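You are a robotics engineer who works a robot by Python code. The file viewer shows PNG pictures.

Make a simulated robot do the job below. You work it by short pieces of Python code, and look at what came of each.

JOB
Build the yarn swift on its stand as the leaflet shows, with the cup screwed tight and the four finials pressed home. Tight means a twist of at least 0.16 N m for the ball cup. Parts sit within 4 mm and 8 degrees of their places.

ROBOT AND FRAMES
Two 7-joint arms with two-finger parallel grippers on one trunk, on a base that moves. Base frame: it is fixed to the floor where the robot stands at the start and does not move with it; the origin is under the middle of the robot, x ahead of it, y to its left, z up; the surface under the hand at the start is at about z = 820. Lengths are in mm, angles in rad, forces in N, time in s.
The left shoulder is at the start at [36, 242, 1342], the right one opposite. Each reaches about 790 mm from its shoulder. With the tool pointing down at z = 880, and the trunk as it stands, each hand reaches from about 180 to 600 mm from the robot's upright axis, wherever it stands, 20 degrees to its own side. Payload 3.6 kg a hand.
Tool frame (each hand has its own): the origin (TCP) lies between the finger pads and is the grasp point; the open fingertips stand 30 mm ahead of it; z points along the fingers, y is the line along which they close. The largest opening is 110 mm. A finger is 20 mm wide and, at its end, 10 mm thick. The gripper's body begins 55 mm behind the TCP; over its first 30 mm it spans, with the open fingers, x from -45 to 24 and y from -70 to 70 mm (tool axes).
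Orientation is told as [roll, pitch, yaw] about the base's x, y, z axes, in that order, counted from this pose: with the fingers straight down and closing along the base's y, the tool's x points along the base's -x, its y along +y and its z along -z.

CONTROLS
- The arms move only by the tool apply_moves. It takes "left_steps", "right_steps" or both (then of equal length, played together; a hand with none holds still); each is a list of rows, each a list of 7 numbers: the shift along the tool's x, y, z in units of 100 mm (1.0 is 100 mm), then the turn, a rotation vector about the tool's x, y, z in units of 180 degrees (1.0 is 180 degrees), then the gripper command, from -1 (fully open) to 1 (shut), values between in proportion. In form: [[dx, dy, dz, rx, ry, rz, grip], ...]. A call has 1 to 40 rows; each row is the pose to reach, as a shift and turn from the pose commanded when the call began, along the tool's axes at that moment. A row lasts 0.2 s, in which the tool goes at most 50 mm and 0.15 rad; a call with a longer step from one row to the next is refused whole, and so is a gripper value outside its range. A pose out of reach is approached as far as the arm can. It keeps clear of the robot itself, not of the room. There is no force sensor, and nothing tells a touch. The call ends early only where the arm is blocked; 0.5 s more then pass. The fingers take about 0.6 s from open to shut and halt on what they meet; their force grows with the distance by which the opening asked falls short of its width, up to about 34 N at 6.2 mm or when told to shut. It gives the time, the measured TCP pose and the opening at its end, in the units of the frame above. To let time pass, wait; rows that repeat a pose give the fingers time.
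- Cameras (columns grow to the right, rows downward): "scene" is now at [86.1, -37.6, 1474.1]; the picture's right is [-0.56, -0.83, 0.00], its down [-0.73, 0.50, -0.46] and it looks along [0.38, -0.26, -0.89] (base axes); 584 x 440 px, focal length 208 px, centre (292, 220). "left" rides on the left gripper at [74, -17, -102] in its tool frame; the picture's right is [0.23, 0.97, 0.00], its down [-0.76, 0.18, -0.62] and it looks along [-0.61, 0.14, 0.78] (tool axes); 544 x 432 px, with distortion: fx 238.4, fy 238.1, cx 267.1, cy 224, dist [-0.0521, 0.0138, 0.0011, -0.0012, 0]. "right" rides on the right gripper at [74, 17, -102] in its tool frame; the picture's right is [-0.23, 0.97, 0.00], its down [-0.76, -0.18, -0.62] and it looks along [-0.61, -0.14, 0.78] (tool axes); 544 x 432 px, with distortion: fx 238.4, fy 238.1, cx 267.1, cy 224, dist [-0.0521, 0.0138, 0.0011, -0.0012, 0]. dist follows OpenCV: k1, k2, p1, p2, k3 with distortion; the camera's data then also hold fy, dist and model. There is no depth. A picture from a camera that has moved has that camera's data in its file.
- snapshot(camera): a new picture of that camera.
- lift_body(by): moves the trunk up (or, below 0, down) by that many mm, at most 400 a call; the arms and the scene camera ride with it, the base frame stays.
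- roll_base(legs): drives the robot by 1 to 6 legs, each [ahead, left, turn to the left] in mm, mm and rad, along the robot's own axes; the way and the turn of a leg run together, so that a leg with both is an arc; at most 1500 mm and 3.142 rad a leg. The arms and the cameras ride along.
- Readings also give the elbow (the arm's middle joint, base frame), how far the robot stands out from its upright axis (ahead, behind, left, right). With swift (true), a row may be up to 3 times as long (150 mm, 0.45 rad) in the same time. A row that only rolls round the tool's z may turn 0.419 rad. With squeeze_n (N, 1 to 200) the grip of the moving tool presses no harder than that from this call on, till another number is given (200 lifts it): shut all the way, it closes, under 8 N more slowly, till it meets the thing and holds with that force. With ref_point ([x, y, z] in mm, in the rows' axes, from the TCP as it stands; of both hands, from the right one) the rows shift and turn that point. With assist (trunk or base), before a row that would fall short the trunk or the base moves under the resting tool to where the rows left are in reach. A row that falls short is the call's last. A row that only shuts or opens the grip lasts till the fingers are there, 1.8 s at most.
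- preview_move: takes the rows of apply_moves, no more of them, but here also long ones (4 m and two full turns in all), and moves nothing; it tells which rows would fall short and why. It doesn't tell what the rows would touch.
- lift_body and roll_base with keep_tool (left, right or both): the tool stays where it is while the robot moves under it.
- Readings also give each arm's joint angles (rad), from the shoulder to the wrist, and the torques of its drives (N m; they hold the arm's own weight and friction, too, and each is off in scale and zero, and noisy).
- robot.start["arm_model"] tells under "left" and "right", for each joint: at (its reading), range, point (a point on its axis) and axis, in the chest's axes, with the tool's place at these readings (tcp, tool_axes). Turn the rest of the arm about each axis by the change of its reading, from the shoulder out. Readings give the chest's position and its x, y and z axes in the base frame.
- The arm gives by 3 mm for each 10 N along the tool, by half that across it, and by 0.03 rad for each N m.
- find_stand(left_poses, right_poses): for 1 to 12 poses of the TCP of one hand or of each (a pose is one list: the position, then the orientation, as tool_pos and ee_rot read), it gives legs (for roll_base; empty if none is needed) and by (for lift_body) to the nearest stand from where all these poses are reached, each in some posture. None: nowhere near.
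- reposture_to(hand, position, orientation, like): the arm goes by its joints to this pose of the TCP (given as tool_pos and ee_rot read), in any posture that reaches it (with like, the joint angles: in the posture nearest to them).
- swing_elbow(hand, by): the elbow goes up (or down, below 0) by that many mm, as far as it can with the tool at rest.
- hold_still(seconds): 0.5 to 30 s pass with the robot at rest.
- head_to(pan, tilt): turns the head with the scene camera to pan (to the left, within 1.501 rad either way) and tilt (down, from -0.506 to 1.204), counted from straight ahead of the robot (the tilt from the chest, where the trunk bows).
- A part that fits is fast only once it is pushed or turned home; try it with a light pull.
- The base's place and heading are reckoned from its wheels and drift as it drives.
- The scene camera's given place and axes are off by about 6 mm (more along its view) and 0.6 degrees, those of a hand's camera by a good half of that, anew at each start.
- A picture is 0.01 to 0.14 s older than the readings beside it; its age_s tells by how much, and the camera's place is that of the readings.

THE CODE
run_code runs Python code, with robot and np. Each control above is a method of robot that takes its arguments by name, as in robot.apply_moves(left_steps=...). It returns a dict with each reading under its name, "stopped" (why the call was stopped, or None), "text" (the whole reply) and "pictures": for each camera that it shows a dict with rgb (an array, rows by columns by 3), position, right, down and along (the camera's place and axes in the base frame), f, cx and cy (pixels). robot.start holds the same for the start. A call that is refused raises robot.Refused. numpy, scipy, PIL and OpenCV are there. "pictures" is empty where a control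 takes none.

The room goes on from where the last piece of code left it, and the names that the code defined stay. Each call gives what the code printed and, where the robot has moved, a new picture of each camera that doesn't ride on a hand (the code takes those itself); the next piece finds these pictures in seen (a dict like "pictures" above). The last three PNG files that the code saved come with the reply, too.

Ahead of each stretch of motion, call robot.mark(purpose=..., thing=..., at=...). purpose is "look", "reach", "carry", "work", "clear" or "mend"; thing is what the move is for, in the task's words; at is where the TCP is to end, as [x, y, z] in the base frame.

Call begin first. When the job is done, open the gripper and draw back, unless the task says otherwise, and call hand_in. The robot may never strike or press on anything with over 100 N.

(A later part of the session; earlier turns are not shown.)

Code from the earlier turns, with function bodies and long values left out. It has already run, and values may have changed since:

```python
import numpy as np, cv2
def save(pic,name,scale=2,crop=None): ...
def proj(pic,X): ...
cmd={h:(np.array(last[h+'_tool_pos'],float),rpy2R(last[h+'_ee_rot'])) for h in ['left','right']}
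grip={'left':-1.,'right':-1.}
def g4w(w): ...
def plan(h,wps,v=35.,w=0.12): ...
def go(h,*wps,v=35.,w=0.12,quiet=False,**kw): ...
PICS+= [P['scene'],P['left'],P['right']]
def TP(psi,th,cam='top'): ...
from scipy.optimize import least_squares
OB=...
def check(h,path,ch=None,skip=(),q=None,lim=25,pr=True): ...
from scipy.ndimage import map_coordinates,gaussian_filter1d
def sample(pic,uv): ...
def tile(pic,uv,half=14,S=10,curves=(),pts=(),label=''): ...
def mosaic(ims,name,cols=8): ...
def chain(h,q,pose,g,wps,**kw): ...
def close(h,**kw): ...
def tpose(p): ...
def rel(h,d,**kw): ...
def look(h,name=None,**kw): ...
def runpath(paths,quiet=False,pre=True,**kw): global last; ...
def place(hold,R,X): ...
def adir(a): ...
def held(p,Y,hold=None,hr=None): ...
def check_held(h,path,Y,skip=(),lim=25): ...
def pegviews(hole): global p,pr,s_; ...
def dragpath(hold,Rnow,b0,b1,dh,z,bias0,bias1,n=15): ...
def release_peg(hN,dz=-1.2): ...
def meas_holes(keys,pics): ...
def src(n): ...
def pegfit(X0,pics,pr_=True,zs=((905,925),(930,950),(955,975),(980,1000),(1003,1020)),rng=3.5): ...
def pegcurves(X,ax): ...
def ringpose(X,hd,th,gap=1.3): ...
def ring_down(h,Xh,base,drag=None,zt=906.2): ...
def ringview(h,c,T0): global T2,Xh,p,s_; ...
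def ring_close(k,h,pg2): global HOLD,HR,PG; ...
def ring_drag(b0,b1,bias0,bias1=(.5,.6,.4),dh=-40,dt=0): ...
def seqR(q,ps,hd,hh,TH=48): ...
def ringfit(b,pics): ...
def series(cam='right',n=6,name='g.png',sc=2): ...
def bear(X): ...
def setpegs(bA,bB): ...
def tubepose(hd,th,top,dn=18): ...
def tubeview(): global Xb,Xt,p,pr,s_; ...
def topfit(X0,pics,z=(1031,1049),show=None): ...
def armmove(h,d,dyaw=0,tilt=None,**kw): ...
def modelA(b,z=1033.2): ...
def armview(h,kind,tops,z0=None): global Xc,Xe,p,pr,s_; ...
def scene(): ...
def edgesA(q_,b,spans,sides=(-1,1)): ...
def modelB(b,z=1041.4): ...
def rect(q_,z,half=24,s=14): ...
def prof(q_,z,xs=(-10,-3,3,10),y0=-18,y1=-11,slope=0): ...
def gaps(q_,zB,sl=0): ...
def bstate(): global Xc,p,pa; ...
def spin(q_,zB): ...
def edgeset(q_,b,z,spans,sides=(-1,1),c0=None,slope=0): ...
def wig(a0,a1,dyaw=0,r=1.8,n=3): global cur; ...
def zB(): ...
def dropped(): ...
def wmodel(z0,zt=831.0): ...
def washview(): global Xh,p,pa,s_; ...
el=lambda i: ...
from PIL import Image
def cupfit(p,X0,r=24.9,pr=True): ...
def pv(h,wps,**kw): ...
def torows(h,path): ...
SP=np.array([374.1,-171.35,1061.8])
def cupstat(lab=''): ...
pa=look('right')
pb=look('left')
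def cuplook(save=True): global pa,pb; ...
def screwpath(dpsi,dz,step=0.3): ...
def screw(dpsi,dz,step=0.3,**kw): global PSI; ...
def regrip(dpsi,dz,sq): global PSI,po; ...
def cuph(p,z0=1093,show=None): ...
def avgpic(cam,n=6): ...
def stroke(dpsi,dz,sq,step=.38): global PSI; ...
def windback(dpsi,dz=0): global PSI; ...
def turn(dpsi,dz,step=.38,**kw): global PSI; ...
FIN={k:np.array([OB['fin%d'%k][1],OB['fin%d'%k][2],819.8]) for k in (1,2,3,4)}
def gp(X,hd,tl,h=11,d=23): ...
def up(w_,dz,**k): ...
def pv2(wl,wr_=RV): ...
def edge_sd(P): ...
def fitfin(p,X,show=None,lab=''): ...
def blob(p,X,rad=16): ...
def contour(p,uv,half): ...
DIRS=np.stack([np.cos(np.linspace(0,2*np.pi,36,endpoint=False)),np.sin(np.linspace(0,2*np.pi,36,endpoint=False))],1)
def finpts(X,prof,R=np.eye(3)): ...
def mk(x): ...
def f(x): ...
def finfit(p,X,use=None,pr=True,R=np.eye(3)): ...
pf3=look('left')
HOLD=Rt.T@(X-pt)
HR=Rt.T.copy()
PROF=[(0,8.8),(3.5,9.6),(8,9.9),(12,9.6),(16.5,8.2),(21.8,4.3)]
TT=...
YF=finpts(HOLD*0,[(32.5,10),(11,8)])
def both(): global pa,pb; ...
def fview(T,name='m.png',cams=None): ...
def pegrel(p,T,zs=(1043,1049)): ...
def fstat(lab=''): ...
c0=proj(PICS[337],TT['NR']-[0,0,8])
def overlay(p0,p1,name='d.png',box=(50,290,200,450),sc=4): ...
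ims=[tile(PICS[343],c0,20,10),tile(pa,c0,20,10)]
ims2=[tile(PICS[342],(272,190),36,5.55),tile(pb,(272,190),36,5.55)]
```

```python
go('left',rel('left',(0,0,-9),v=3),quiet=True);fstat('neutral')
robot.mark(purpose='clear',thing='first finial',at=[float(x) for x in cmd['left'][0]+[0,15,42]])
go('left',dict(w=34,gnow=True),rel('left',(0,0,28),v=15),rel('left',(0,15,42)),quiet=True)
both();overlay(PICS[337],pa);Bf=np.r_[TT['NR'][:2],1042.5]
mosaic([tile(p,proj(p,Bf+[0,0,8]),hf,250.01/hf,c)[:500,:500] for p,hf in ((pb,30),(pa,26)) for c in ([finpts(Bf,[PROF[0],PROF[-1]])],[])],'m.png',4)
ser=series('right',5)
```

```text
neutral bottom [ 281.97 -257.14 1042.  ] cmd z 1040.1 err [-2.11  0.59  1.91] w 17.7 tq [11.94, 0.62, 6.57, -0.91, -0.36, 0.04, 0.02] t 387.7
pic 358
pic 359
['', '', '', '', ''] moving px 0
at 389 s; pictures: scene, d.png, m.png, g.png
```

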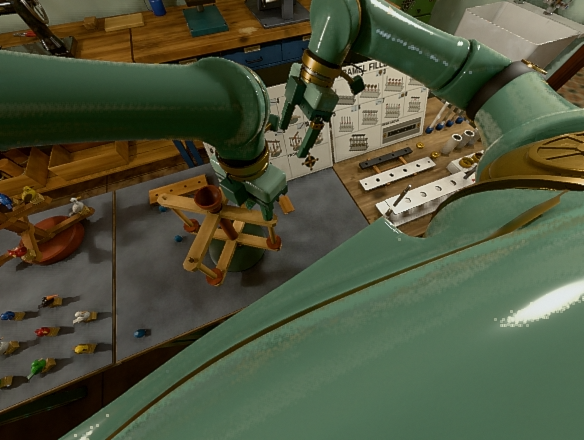

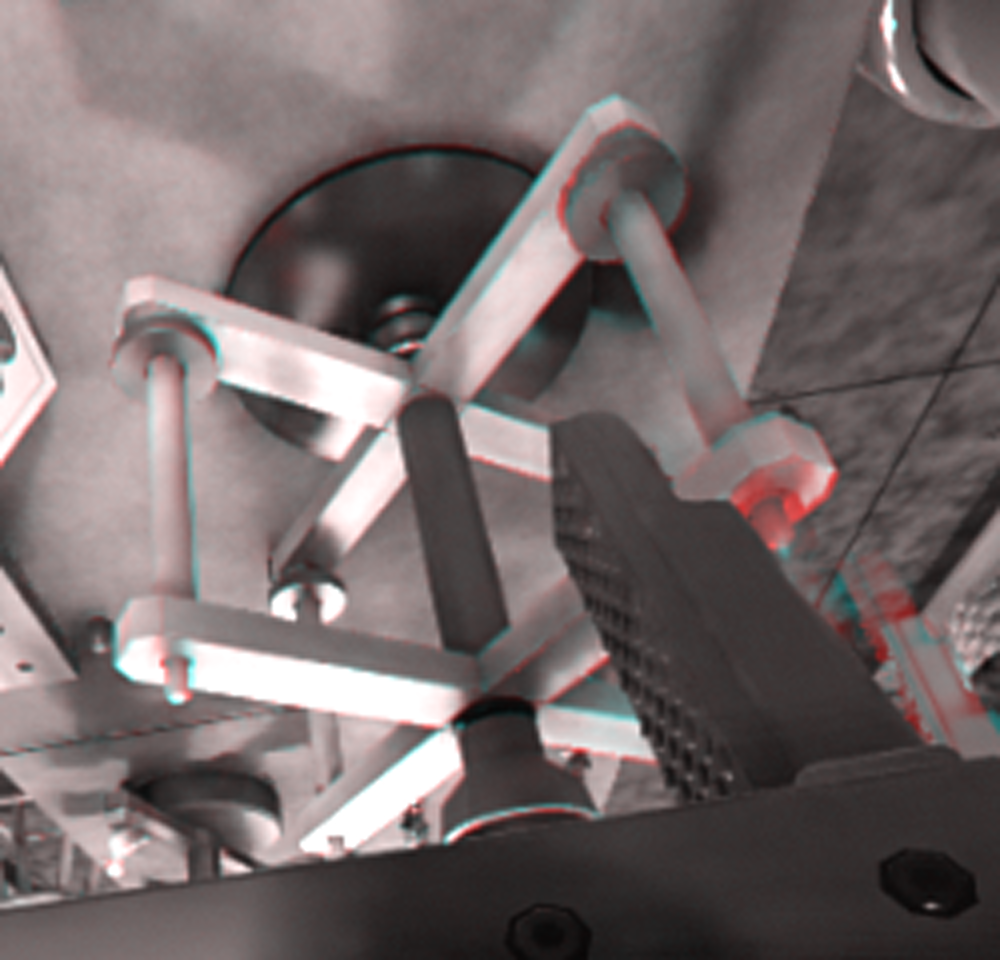

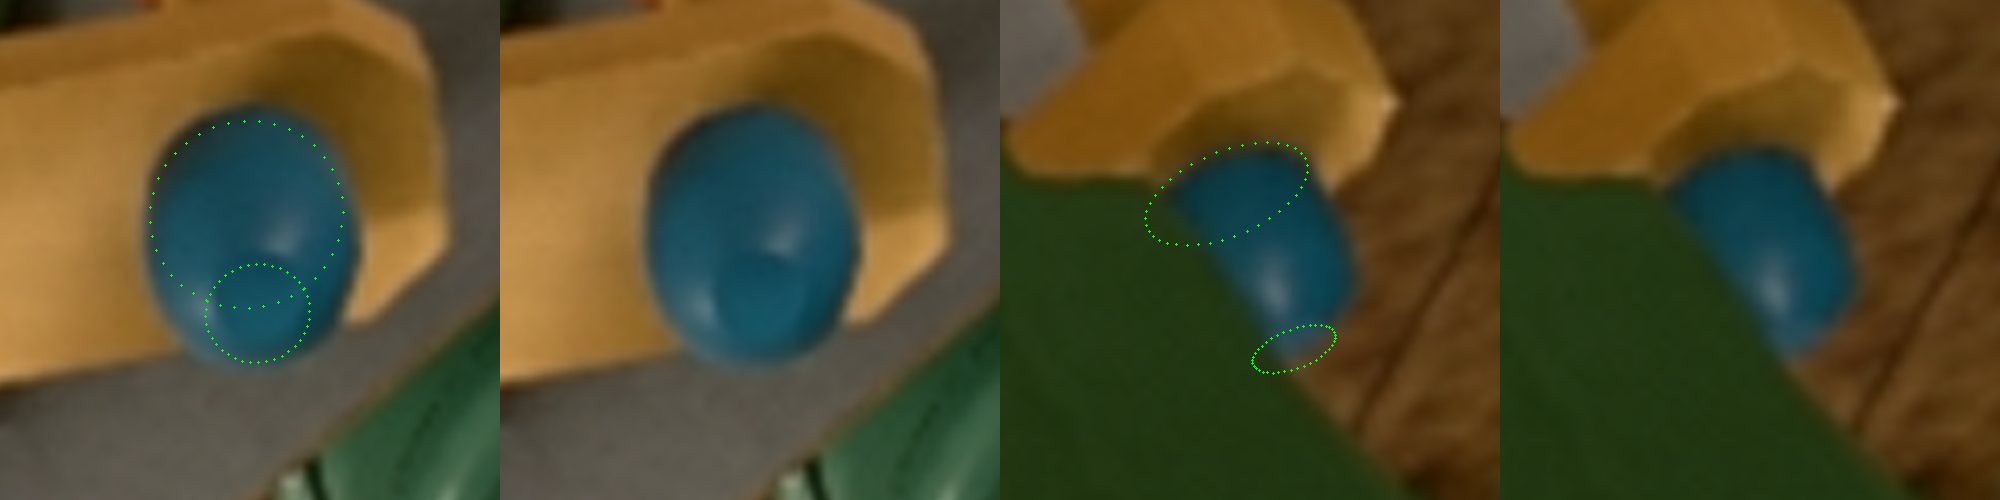

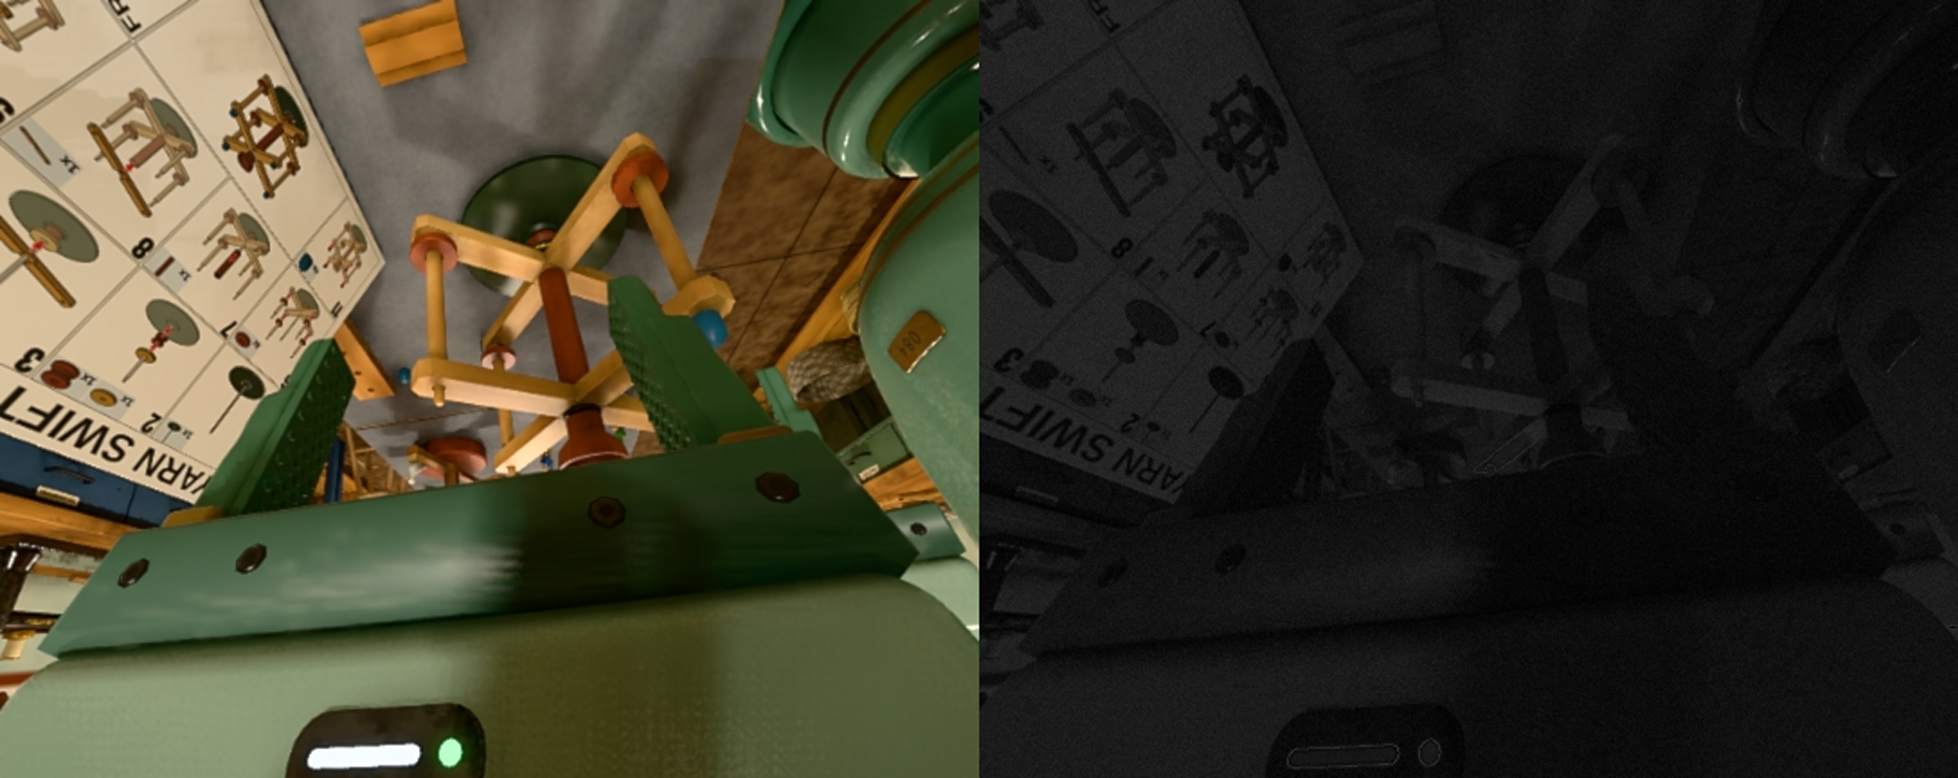

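```python
OB['FNR']=('cyl',TT['NR'][0],TT['NR'][1],10,1042,1065)
Rg=TP(-40,0)
pl=plan('left',[dict(p=(288,-50,1110),R=TP(-58,0)),dict(p=(298,70,1060),R=TP(-48,0)),dict(p=FIN[4]+[3,-10,130],R=TP(-42,0)),dict(p=FIN[4]+[0,-.8,60],R=Rg,w=34,v=25)]);check('left',pl,skip=('table','fin4'))
robot.mark(purpose='reach',thing='second finial',at=[float(x) for x in FIN[4]+[0,0,32]])
runpath({'left':pl});pf=look('left');X=finfit(pf,FIN[4])
mosaic([tile(pf,proj(pf,X+[0,0,10]),50,7,[finpts(X,PROF)])],'m.png')
```

```text
rows 17 ikerr 0.0 margin [1.06 0.38 0.48 0.18 0.66 1.31 0.65] min|j6| 1.14 qend [ 1.33  1.04 -2.08  2.01  1.34 -1.14 -2.35] elbow [ 184.  360. 1244.]
  clear: []
left pos [295.  157.8 881.3] rpy [ -0.2   0.2 139.8] w 34.0 err [0.1 0.9 1.5] [ 0.02 -0.24 -0.2 ] q [ 1.4   1.03 -2.16  2.02  1.33 -1.11 -2.34] elb [188.3, 358.6, 1254.3]
t 393.1 stopped None chest [-3.0, -139.2, 1310.9]
pic 360
located 360 0 d [0. 0. 0.] [0. 0. 0.] vs cmd [0.08 0.87 1.5 ] rms None
finial [295.12 155.96 819.8 ] rms 0.86 tool [ 1.1   1.51 61.5 ]
at 393 s; pictures: scene, m.png
```

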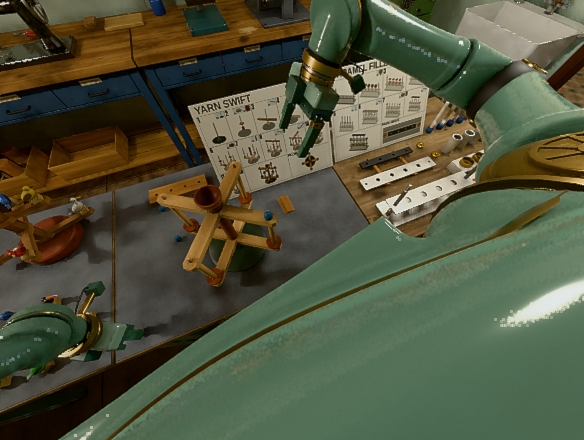

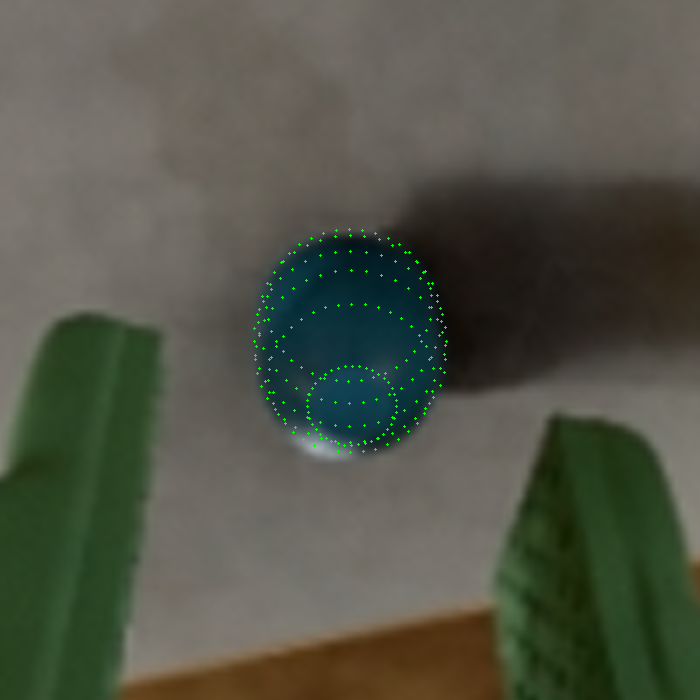

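```python
go('left',dict(p=cmd['left'][0]+cmd['left'][1]@[.7,.6,29.2],w=27,v=15),quiet=True)
close('left',squeeze_n=32)
def heldfit(X0,name='m.png'):
    global HOLD,HR,pf3
    pf3=look('left');use=((DIRS@[0,1])**2>.5)*1.0+.15
    X=finfit(pf3,X0,use);pt,Rt=tpose(pf3);HOLD=Rt.T@(X-pt);HR=Rt.T.copy()
    c=proj(pf3,X+[0,0,10]);mosaic([tile(pf3,c,40,8,[finpts(X,PROF)]),tile(pf3,c,40,8)],name);return X
X=heldfit(np.r_[X[:2],819.8]);mosaic([tile(PICS[335],(272,190),36,8),tile(pf3,(272,190),36,8)],'d.png')
```

```text
left pos [295.3 157.5 851.6] rpy [ -0.2   0.2 139.8] w 17.9 err [0.2 1.5 1. ] [ 0.02 -0.24 -0.2 ] q [ 1.32  0.98 -2.15  1.94  1.27 -1.04 -2.35] elb [196.4, 350.3, 1238.8]
t 394.5 stopped None chest [-3.0, -139.3, 1310.9]
pic 361
located 361 0 d [0. 0. 0.] [0. 0. 0.] vs cmd [0.23 1.48 1.  ] rms None
finial [294.41 157.02 819.8 ] rms 2.04 tool [-0.46  1.03 31.8 ]
at 394 s; pictures: scene, m.png, d.png
```

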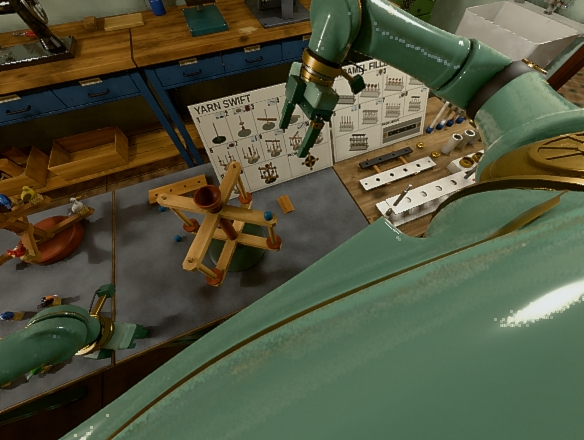

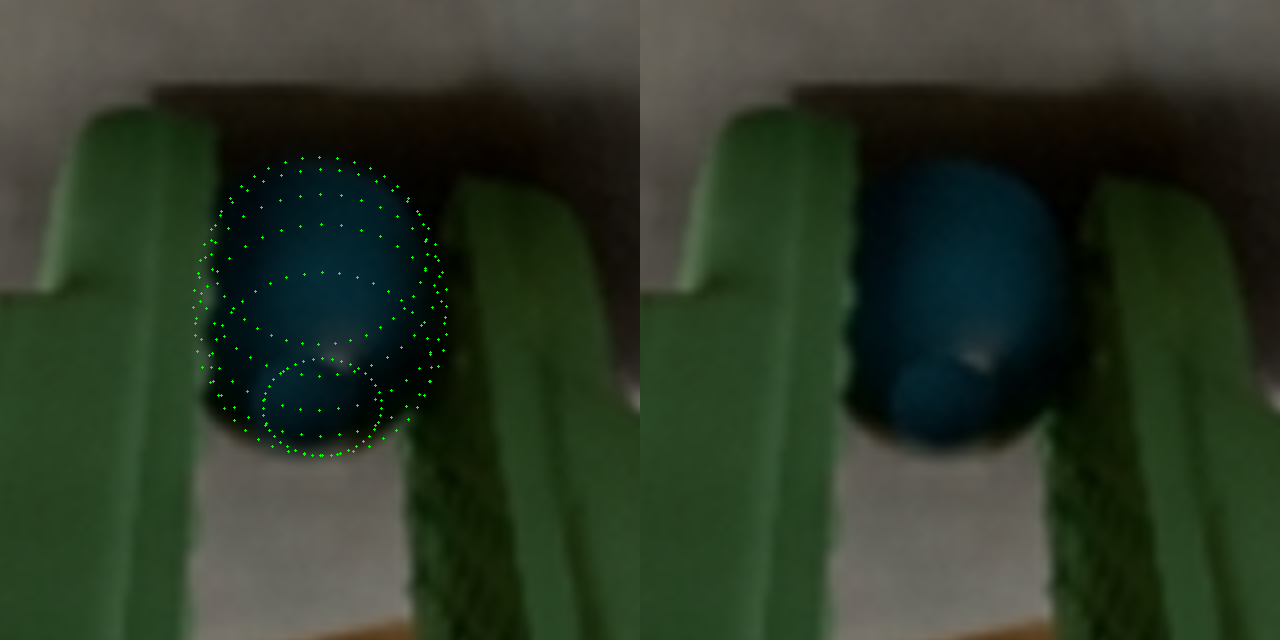

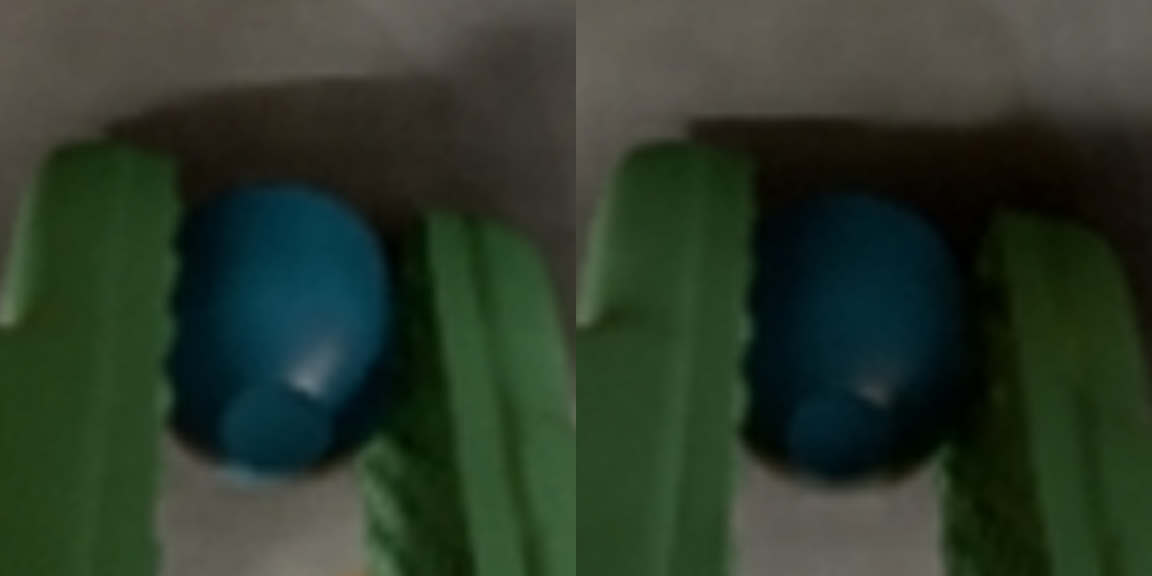

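```python
HOLD[1]=.86;OB.pop('fin4',None)
TT['NL'][:2]+=(-.5,.4)
R1=TP(-45,0);P1=place(HOLD,R1,TT['NL']+[1.2,-.3,14])
pl=plan('left',[dict(p=cmd['left'][0]+[0,-3,35]),dict(p=(298,80,1020),R=TP(-42,0)),dict(p=(294,0,1098),R=TP(-44,0)),dict(p=P1+[0,30,6],R=R1),dict(p=P1,R=R1,v=20)])
check('left',pl,skip=('table',));check_held('left',pl,YF,skip=('table',))
robot.mark(purpose='carry',thing='second finial',at=[float(x) for x in place(HOLD,R1,TT['NL']-[0,0,11])])
runpath({'left':pl},quiet=True);fstat();both()
B=fview(TT['NL'],cams=(pb,));X,V,sa=pegrel(pb,TT['NL']);print(B,X,V,'corr',X+V*(sa+.3)-B);save(pb,'l.png',2)
```

```text
rows 15 ikerr 0.0 margin [1.09 0.8  0.45 0.19 0.78 1.3  0.66] min|j6| 1.1 qend [ 1.86  0.4  -1.86  2.18  2.08 -1.53 -1.74] elbow [ 310.  198. 1369.]
  clear: [(('fing', 'PNL'), 14, 14)]
  clear: [(('held', 'PNL'), 12, 14), (('held', 'UA'), 24, 14)]
 bottom [ 288.66  -80.84 1069.7 ] cmd z 1067.6 err [-1.04 -0.58  2.1 ] w 17.9 tq [11.5, 0.45, 6.18, -0.2, -0.41, 0.3, 0.06] t 397.9
pic 362
pic 363
lat hw 4.0 along 0.8 [318. 305. 295. 277. 258. 255. 290. 349. 392. 412. 415.]
[ 288.66265976  -80.84064781 1069.70331016] [ 287.99055862  -80.93428342 1053.6       ] [ 0.85964436 -0.51089291  0.        ] corr [  0.27350767  -0.65561782 -16.10331016]
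at 398 s; pictures: scene, m.png, l.png
```

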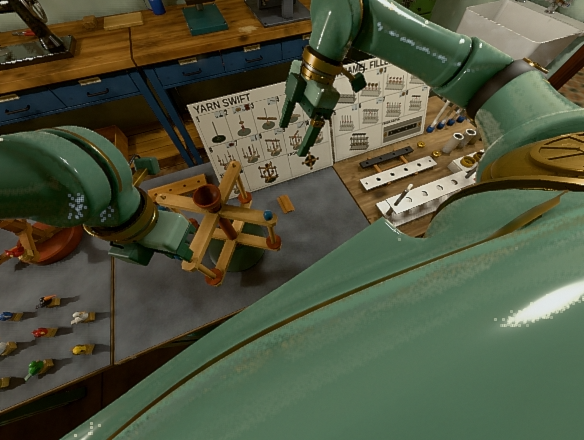

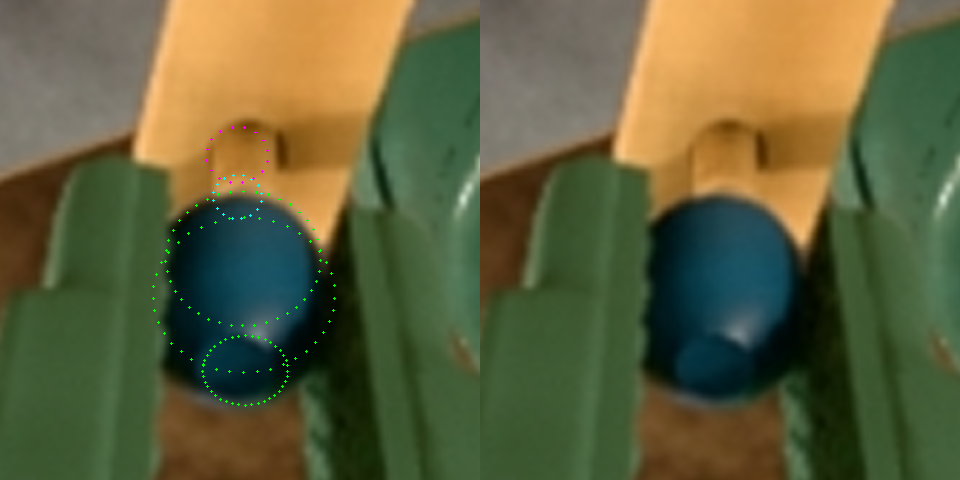

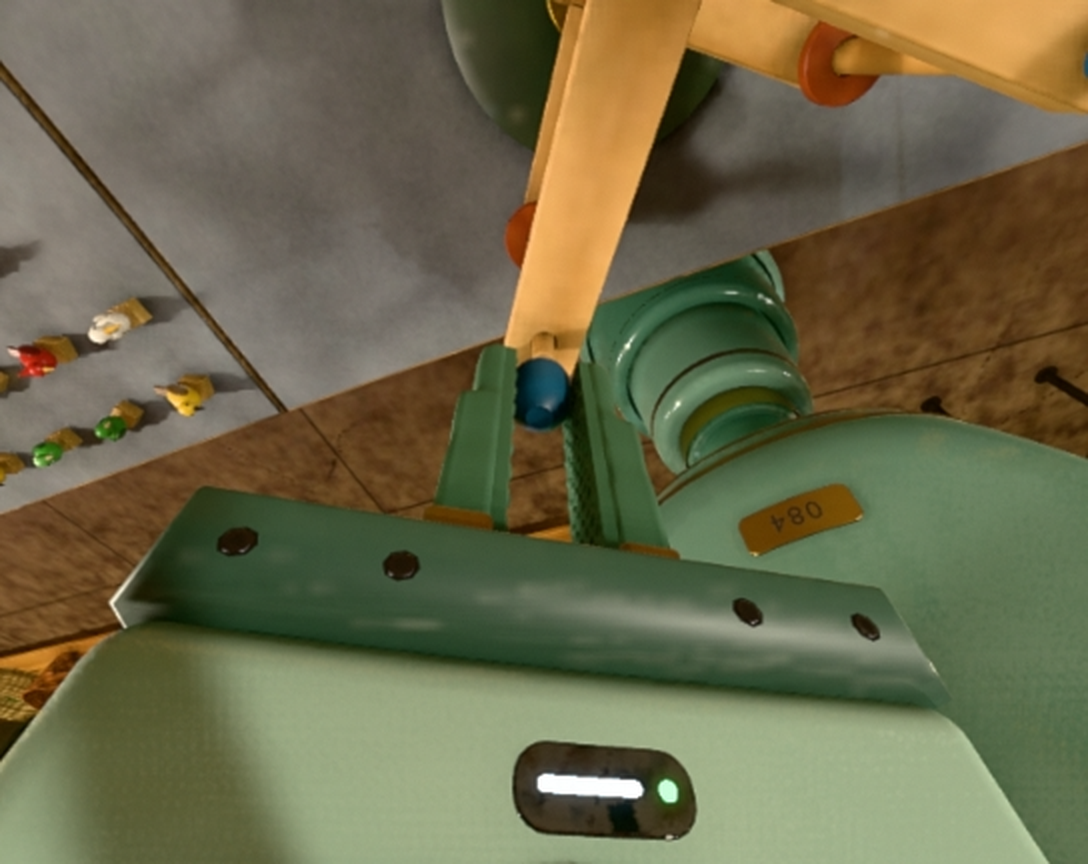

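```python
def fz(z,v,dxy=(0,0)):
    B=cmd['left'][0]+cmd['left'][1]@HOLD;return rel('left',(dxy[0],dxy[1],z-B[2]),v=v)
go('left',fz(1055,6,(0,-.4)),fz(1047.5,2.5,(0,-.4)),quiet=True);e=fstat('entered');both();Q=[(pa,pb)]
if e<3.2:
    robot.mark(purpose='work',thing='second finial',at=[288.5,-81.,1074.])
    go('left',fz(1031,2.5),quiet=True);e=fstat('pressed');both();Q.append((pa,pb))
mosaic([tile(b_,(272,185),45,6) for a_,b_ in Q],'m.png');overlay(PICS[359],pa)
```

```text
entered bottom [ 288.96  -79.24 1049.3 ] cmd z 1047.5 err [-0.74  1.42  1.8 ] w 17.9 tq [11.76, 0.51, 5.74, 0.2, -0.39, 0.26, 0.11] t 399.6
pic 364
pic 365
pressed bottom [ 288.06  -81.64 1036.4 ] cmd z 1031.0 err [-1.64 -0.98  5.4 ] w 17.9 tq [8.74, -1.14, 3.64, -0.53, -0.57, 0.35, 0.12] t 401.3
pic 366
pic 367
at 401 s; pictures: scene, m.png, d.png
```

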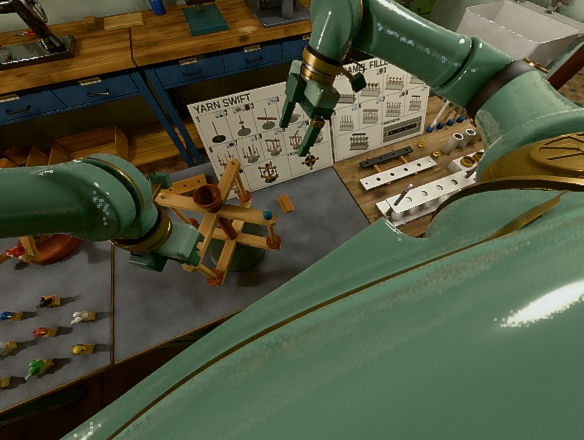

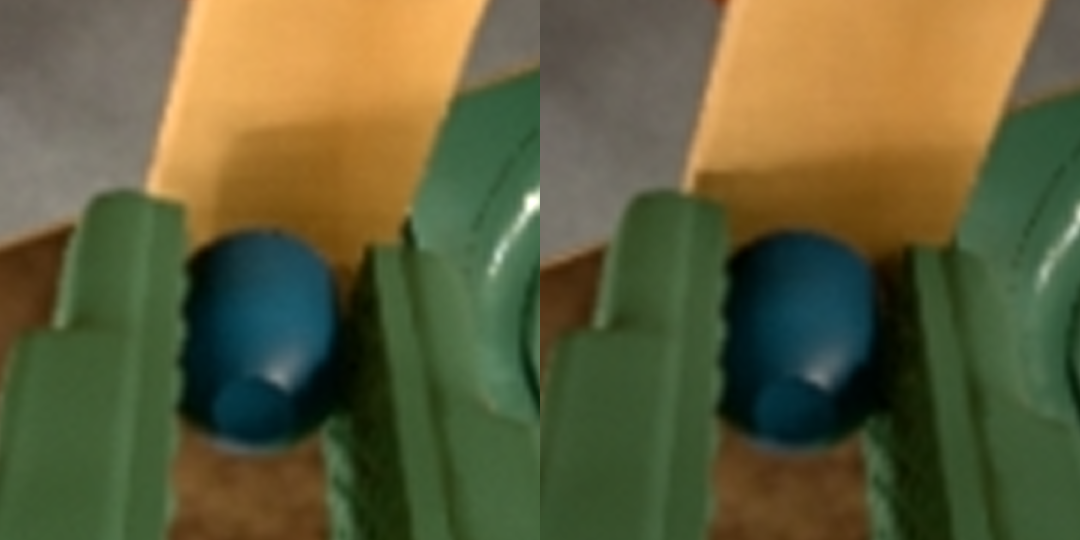

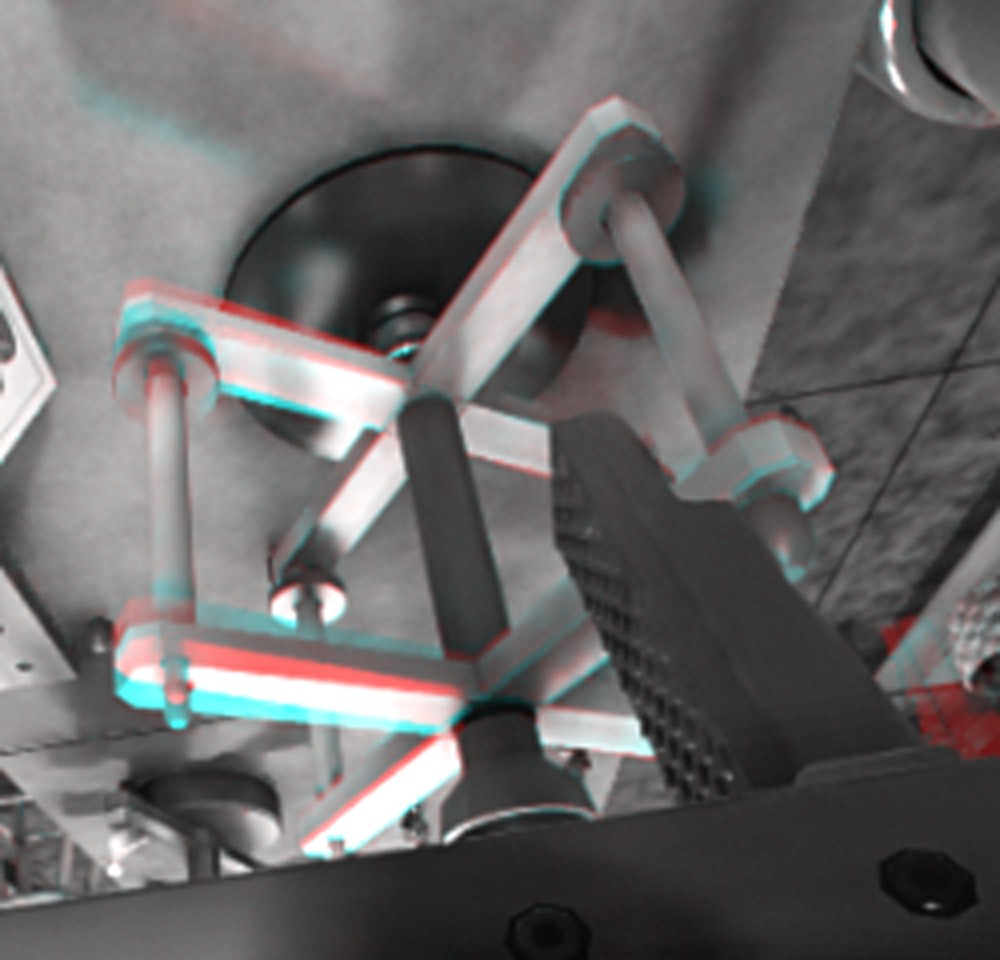

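```python
go('left',fz(1047.5,3.5),quiet=True);e=fstat('pulled');both();Q.append((pa,pb))
mosaic([tile(b_,(272,185),45,6) for a_,b_ in Q],'m.png');overlay(PICS[359],pa)
```

```text
pulled bottom [ 287.51  -81.19 1048.6 ] cmd z 1047.5 err [-2.24 -0.48  1.1 ] w 17.9 tq [13.06, 0.55, 6.62, 0.07, -0.1, 0.15, 0.02] t 402.6
pic 368
pic 369
at 403 s; pictures: scene, m.png, d.png
```

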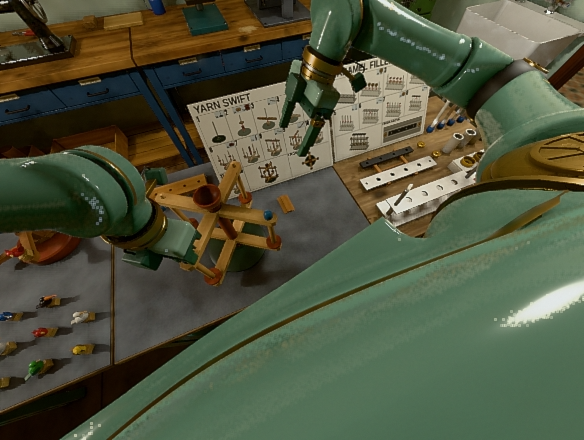

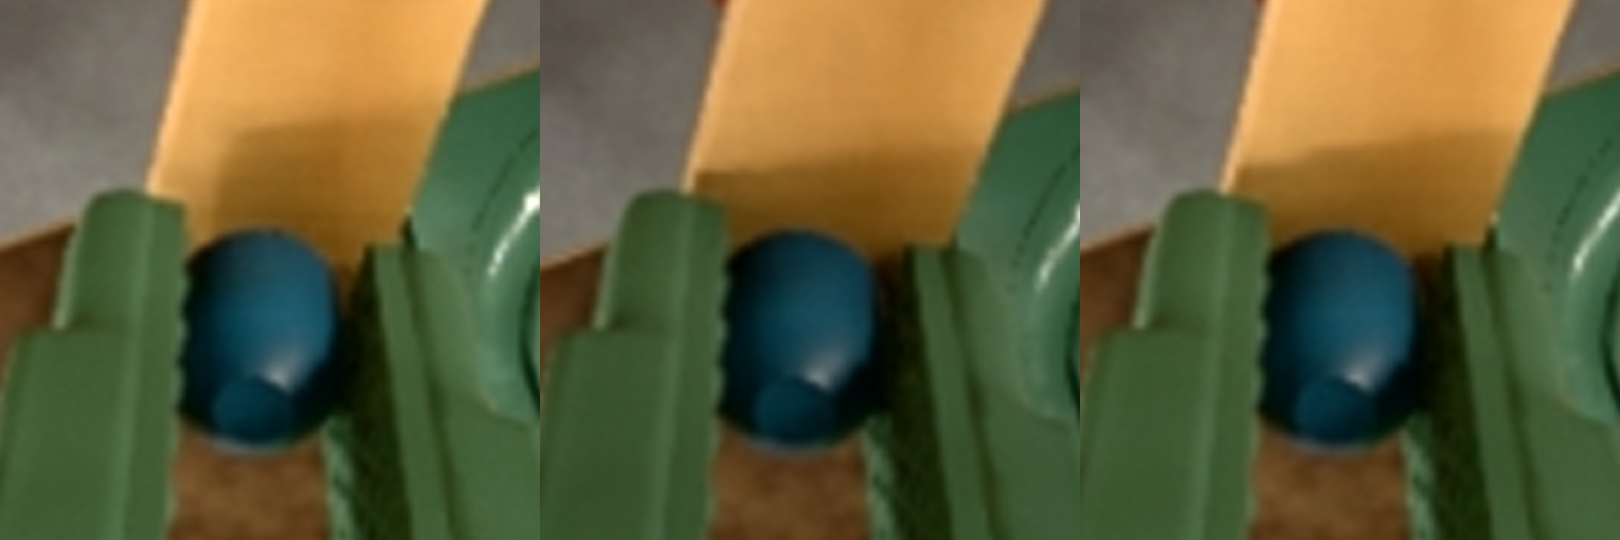

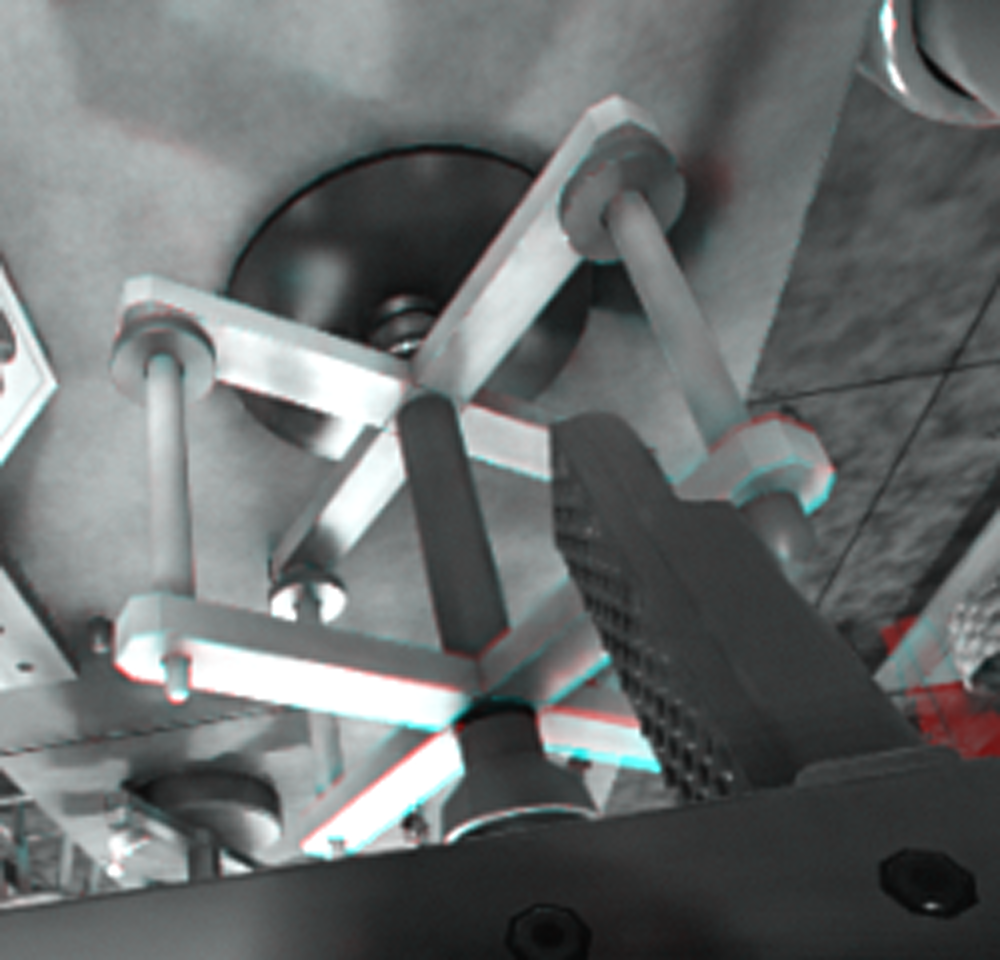

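```python
def armgap(p,T,lo=12,hi=80,sides=(-1,1),show=None):
    """height of the arm's top under the held finial, from its two long top edges; returns finial bottom minus arm top"""
    B=held(p,[0,0,0]);a=np.r_[(SP-T)[:2],0];a/=np.linalg.norm(a);n=np.array([-a[1],a[0],0]);ss=np.linspace(lo,hi,25)
    def pts(x,sg): return np.r_[T[:2],0]+ss[:,None]*a+(sg*AW+x[0]+x[1]*ss)[:,None]*n+(x[2]+x[3]*ss)[:,None]*np.array([0,0,1.])
    z0=min(1042.3,B[2]) if B[2]<1044 else 1042.3
    x=np.array([0,0,z0,(1042.3-z0)/110])
    for it,rg in enumerate((2.5,1.5,1.)):
        ob=[]
        for sg in sides:
            P_=pts(x,sg);s=np.linspace(-rg,rg,31);G=gaussian_filter1d(sample(p,proj(p,P_[:,None]+s[None,:,None]*n)),2,axis=1,order=1,mode='nearest')
            g=np.linalg.norm(G,axis=2);j=np.clip(g.argmax(1),1,29);ii=np.arange(len(j));a_,b_,c_=g[ii,j-1],g[ii,j],g[ii,j+1]
            e=s[j]+np.clip(.5*(a_-c_)/(a_-2*b_+c_-1e-9),-1,1)*(s[1]-s[0]);ob.append(proj(p,P_+e[:,None]*n))
        def f(x):
            r=[]
            for sg,o in zip(sides,ob):
                u_=proj(p,pts(x,sg));t=np.gradient(u_,axis=0);t/=np.linalg.norm(t,axis=1)[:,None];d=o-u_;r.append(d[:,0]*t[:,1]-d[:,1]*t[:,0])
            return np.concatenate(r)
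        s_=least_squares(f,x,loss='soft_l1',f_scale=.15);x=s_.x
    if show is not None: show.append(tile(p,(290,120),110,3,[pts(x,sg) for sg in sides]))
    print('arm top at peg',round(x[2],2),'slope',round(x[3],3),'side',round(x[0],2),'finial bottom',round(B[2],2),'gap',round(B[2]-x[2],2),'rms',round(np.sqrt(np.median(s_.fun**2)),2))
AW=14;ims=[]
for i in (362,364,366,368): armgap(PICS[i],TT['NL'],lo=16,hi=60,show=ims)
mosaic(ims,'m.png',2)
```

```text
arm top at peg 1044.69 slope -0.003 side -0.69 finial bottom 1069.7 gap 25.01 rms 0.1
arm top at peg 1043.77 slope 0.003 side 1.69 finial bottom 1049.3 gap 5.54 rms 0.09
arm top at peg 1038.96 slope 0.055 side 0.2 finial bottom 1036.4 gap -2.56 rms 0.1
arm top at peg 1049.98 slope -0.029 side 0.16 finial bottom 1048.6 gap -1.38 rms 0.07
at 403 s; pictures: m.png
```

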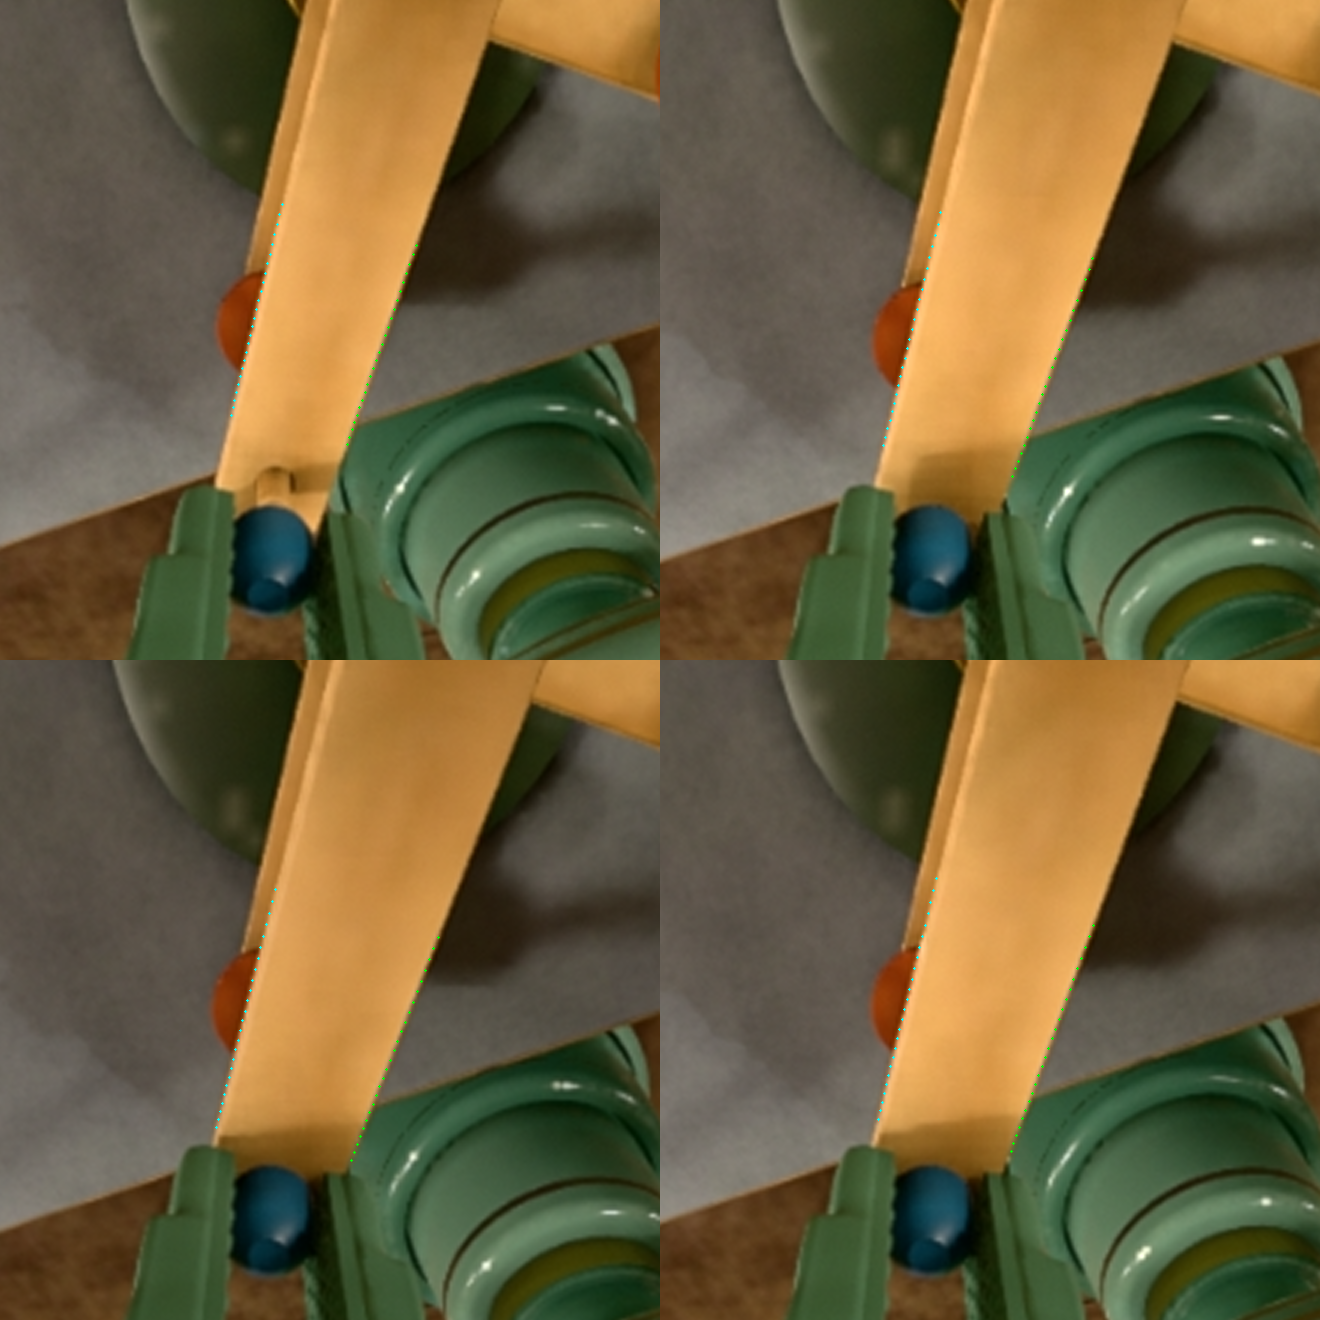

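```python
go('left',fz(1040.2,3),quiet=True);fstat('neutral')
robot.mark(purpose='clear',thing='second finial',at=[float(x) for x in cmd['left'][0]+[10,15,42]])
go('left',dict(w=34,gnow=True),rel('left',(0,0,28),v=15),rel('left',(10,15,42)),quiet=True)
both();overlay(PICS[359],pa);Bf=np.r_[TT['NL'][:2],1042.5];OB['FNL']=('cyl',Bf[0],Bf[1],10,1042,1065)
mosaic([tile(pb,proj(pb,Bf+[0,0,8]),30,8.3,c) for c in ([finpts(Bf,[PROF[0],PROF[-1]])],[])],'m.png',4)
print('fin1',FIN[1])
for hd,tl in ((-60,20),(-75,20),(-90,20),(-60,25),(-75,25),(-90,25)):
    G=gp(FIN[1],hd,tl,h=10,d=23);T_=gp(np.r_[TT['FR'][:2],1036],-45,tl,h=10,d=23);print(hd,tl)
    U_=up(G,250);U_['p']=U_['p']+[0,25,0];M_=up(G,50);M_['p']=M_['p']+[0,12,0]
    q,pose,g=chain('left',None,cmd['left'],grip['left'],[dict(U_,w=32),M_,G],skip=('table','fin1'),lim=30)
    q,pose,g=chain('left',q,pose,g4w(20),[M_,U_,dict(up(T_,48),p=np.array([465,-85,1118.]),R=TP(-55,tl)),up(T_,40),T_],skip=('table','fin1','UA','PFR'))
```

```text
neutral bottom [ 288.33  -80.77 1040.6 ] cmd z 1040.2 err [-1.44 -0.08  0.4 ] w 17.9 tq [11.79, -0.48, 5.7, -0.33, -0.33, 0.17, 0.03] t 403.7
pic 370
pic 371
fin1 [497.39449196 -19.75587304 819.8       ]
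-60 20
  rows 14 ikerr 25.8 margin [1.06 0.87 0.68 0.38 0.78 1.37 0.  ] min|j6| 0.96 qend [ 1.08  0.47 -1.58  1.22  1.53 -0.96 -3.  ] elbow [ 266.  218. 1154.]
  clear: [(('fing', 'FNL'), 22, 0), (('body', 'RFL'), 24, 13)]
  rows 18 ikerr 17.3 margin [1.41 0.38 0.97 0.77 0.94 1.3  0.  ] min|j6| 1.0 qend [ 1.48 -0.02 -1.58  1.36  1.65 -1.49 -2.07] elbow [ 326.   66. 1260.]
  clear: []
-75 20
  rows 15 ikerr 91.8 margin [1.06 0.8  0.69 0.37 0.77 1.19 0.  ] min|j6| 1.27 qend [ 0.88  0.4  -1.15  1.12  1.51 -1.27 -3.  ] elbow [ 244.  199. 1111.]
  clear: [(('fing', 'FNL'), 20, 0), (('fing', 'PNL'), 29, 0)]
  rows 18 ikerr 80.6 margin [1.74 0.3  1.38 0.77 0.92 0.75 0.  ] min|j6| 1.31 qend [ 1.18 -0.08 -1.19  1.36  1.45 -1.86 -2.08] elbow [ 301.   51. 1182.]
  clear: []
-90 20
  rows 16 ikerr 146.9 margin [1.06 0.55 0.69 0.37 0.76 0.44 0.  ] min|j6| 1.46 qend [ 0.84  0.31 -0.95  0.99  1.52 -1.46 -3.  ] elbow [ 244.  173. 1101.]
  clear: [(('fing', 'FNL'), 19, 0), (('cam', 'UB'), 27, 13), (('fing', 'PNL'), 29, 0)]
  rows 21 ikerr 133.6 margin [1.85 0.24 1.49 0.77 0.79 0.22 0.  ] min|j6| 1.52 qend [ 1.1  -0.12 -1.07  1.36  1.39 -1.96 -2.1 ] elbow [ 290.   40. 1163.]
  clear: []
-60 25
  rows 14 ikerr 37.4 margin [1.06 0.92 0.69 0.37 0.8  1.38 0.  ] min|j6| 0.83 qend [ 1.07  0.52 -1.6   1.25  1.53 -0.83 -3.  ] elbow [ 260.  230. 1154.]
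  clear: [(('fing', 'FNL'), 22, 0)]
  rows 18 ikerr 28.4 margin [1.41 0.43 0.94 0.71 0.97 1.41 0.  ] min|j6| 0.87 qend [ 1.48  0.03 -1.6   1.45  1.54 -1.4  -2.03] elbow [ 327.   82. 1257.]
  clear: [(('body', 'cupS'), 23, 17)]
-75 25
  rows 15 ikerr 108.6 margin [1.06 0.81 0.69 0.37 0.78 1.19 0.  ] min|j6| 1.24 qend [ 0.81  0.41 -1.04  1.13  1.52 -1.24 -3.  ] elbow [ 231.  204. 1100.]
  clear: [(('fing', 'FNL'), 20, 0), (('fing', 'PNL'), 29, 0)]
  rows 19 ikerr 96.6 margin [1.87 0.3  1.48 0.71 0.95 0.7  0.  ] min|j6| 1.27 qend [ 1.07 -0.07 -1.09  1.45  1.31 -1.87 -2.11] elbow [ 287.   55. 1153.]
  clear: [(('body', 'cupS'), 23, 18)]
-90 25
  rows 16 ikerr 163.3 margin [1.07 0.47 0.69 0.36 0.77 0.36 0.  ] min|j6| 1.46 qend [ 0.78  0.29 -0.81  0.97  1.53 -1.48 -3.  ] elbow [ 235.  171. 1091.]
  clear: [(('fing', 'FNL'), 19, 0), (('fing', 'PNL'), 29, 0)]
  rows 21 ikerr 148.9 margin [1.91 0.25 1.54 0.71 0.77 0.16 0.  ] min|j6| 1.54 qend [ 1.02 -0.1  -1.02  1.45  1.27 -1.93 -2.13] elbow [ 279.   48. 1141.]
  clear: [(('body', 'cupS'), 23, 20)]
at 406 s; pictures: scene, d.png, m.png
```

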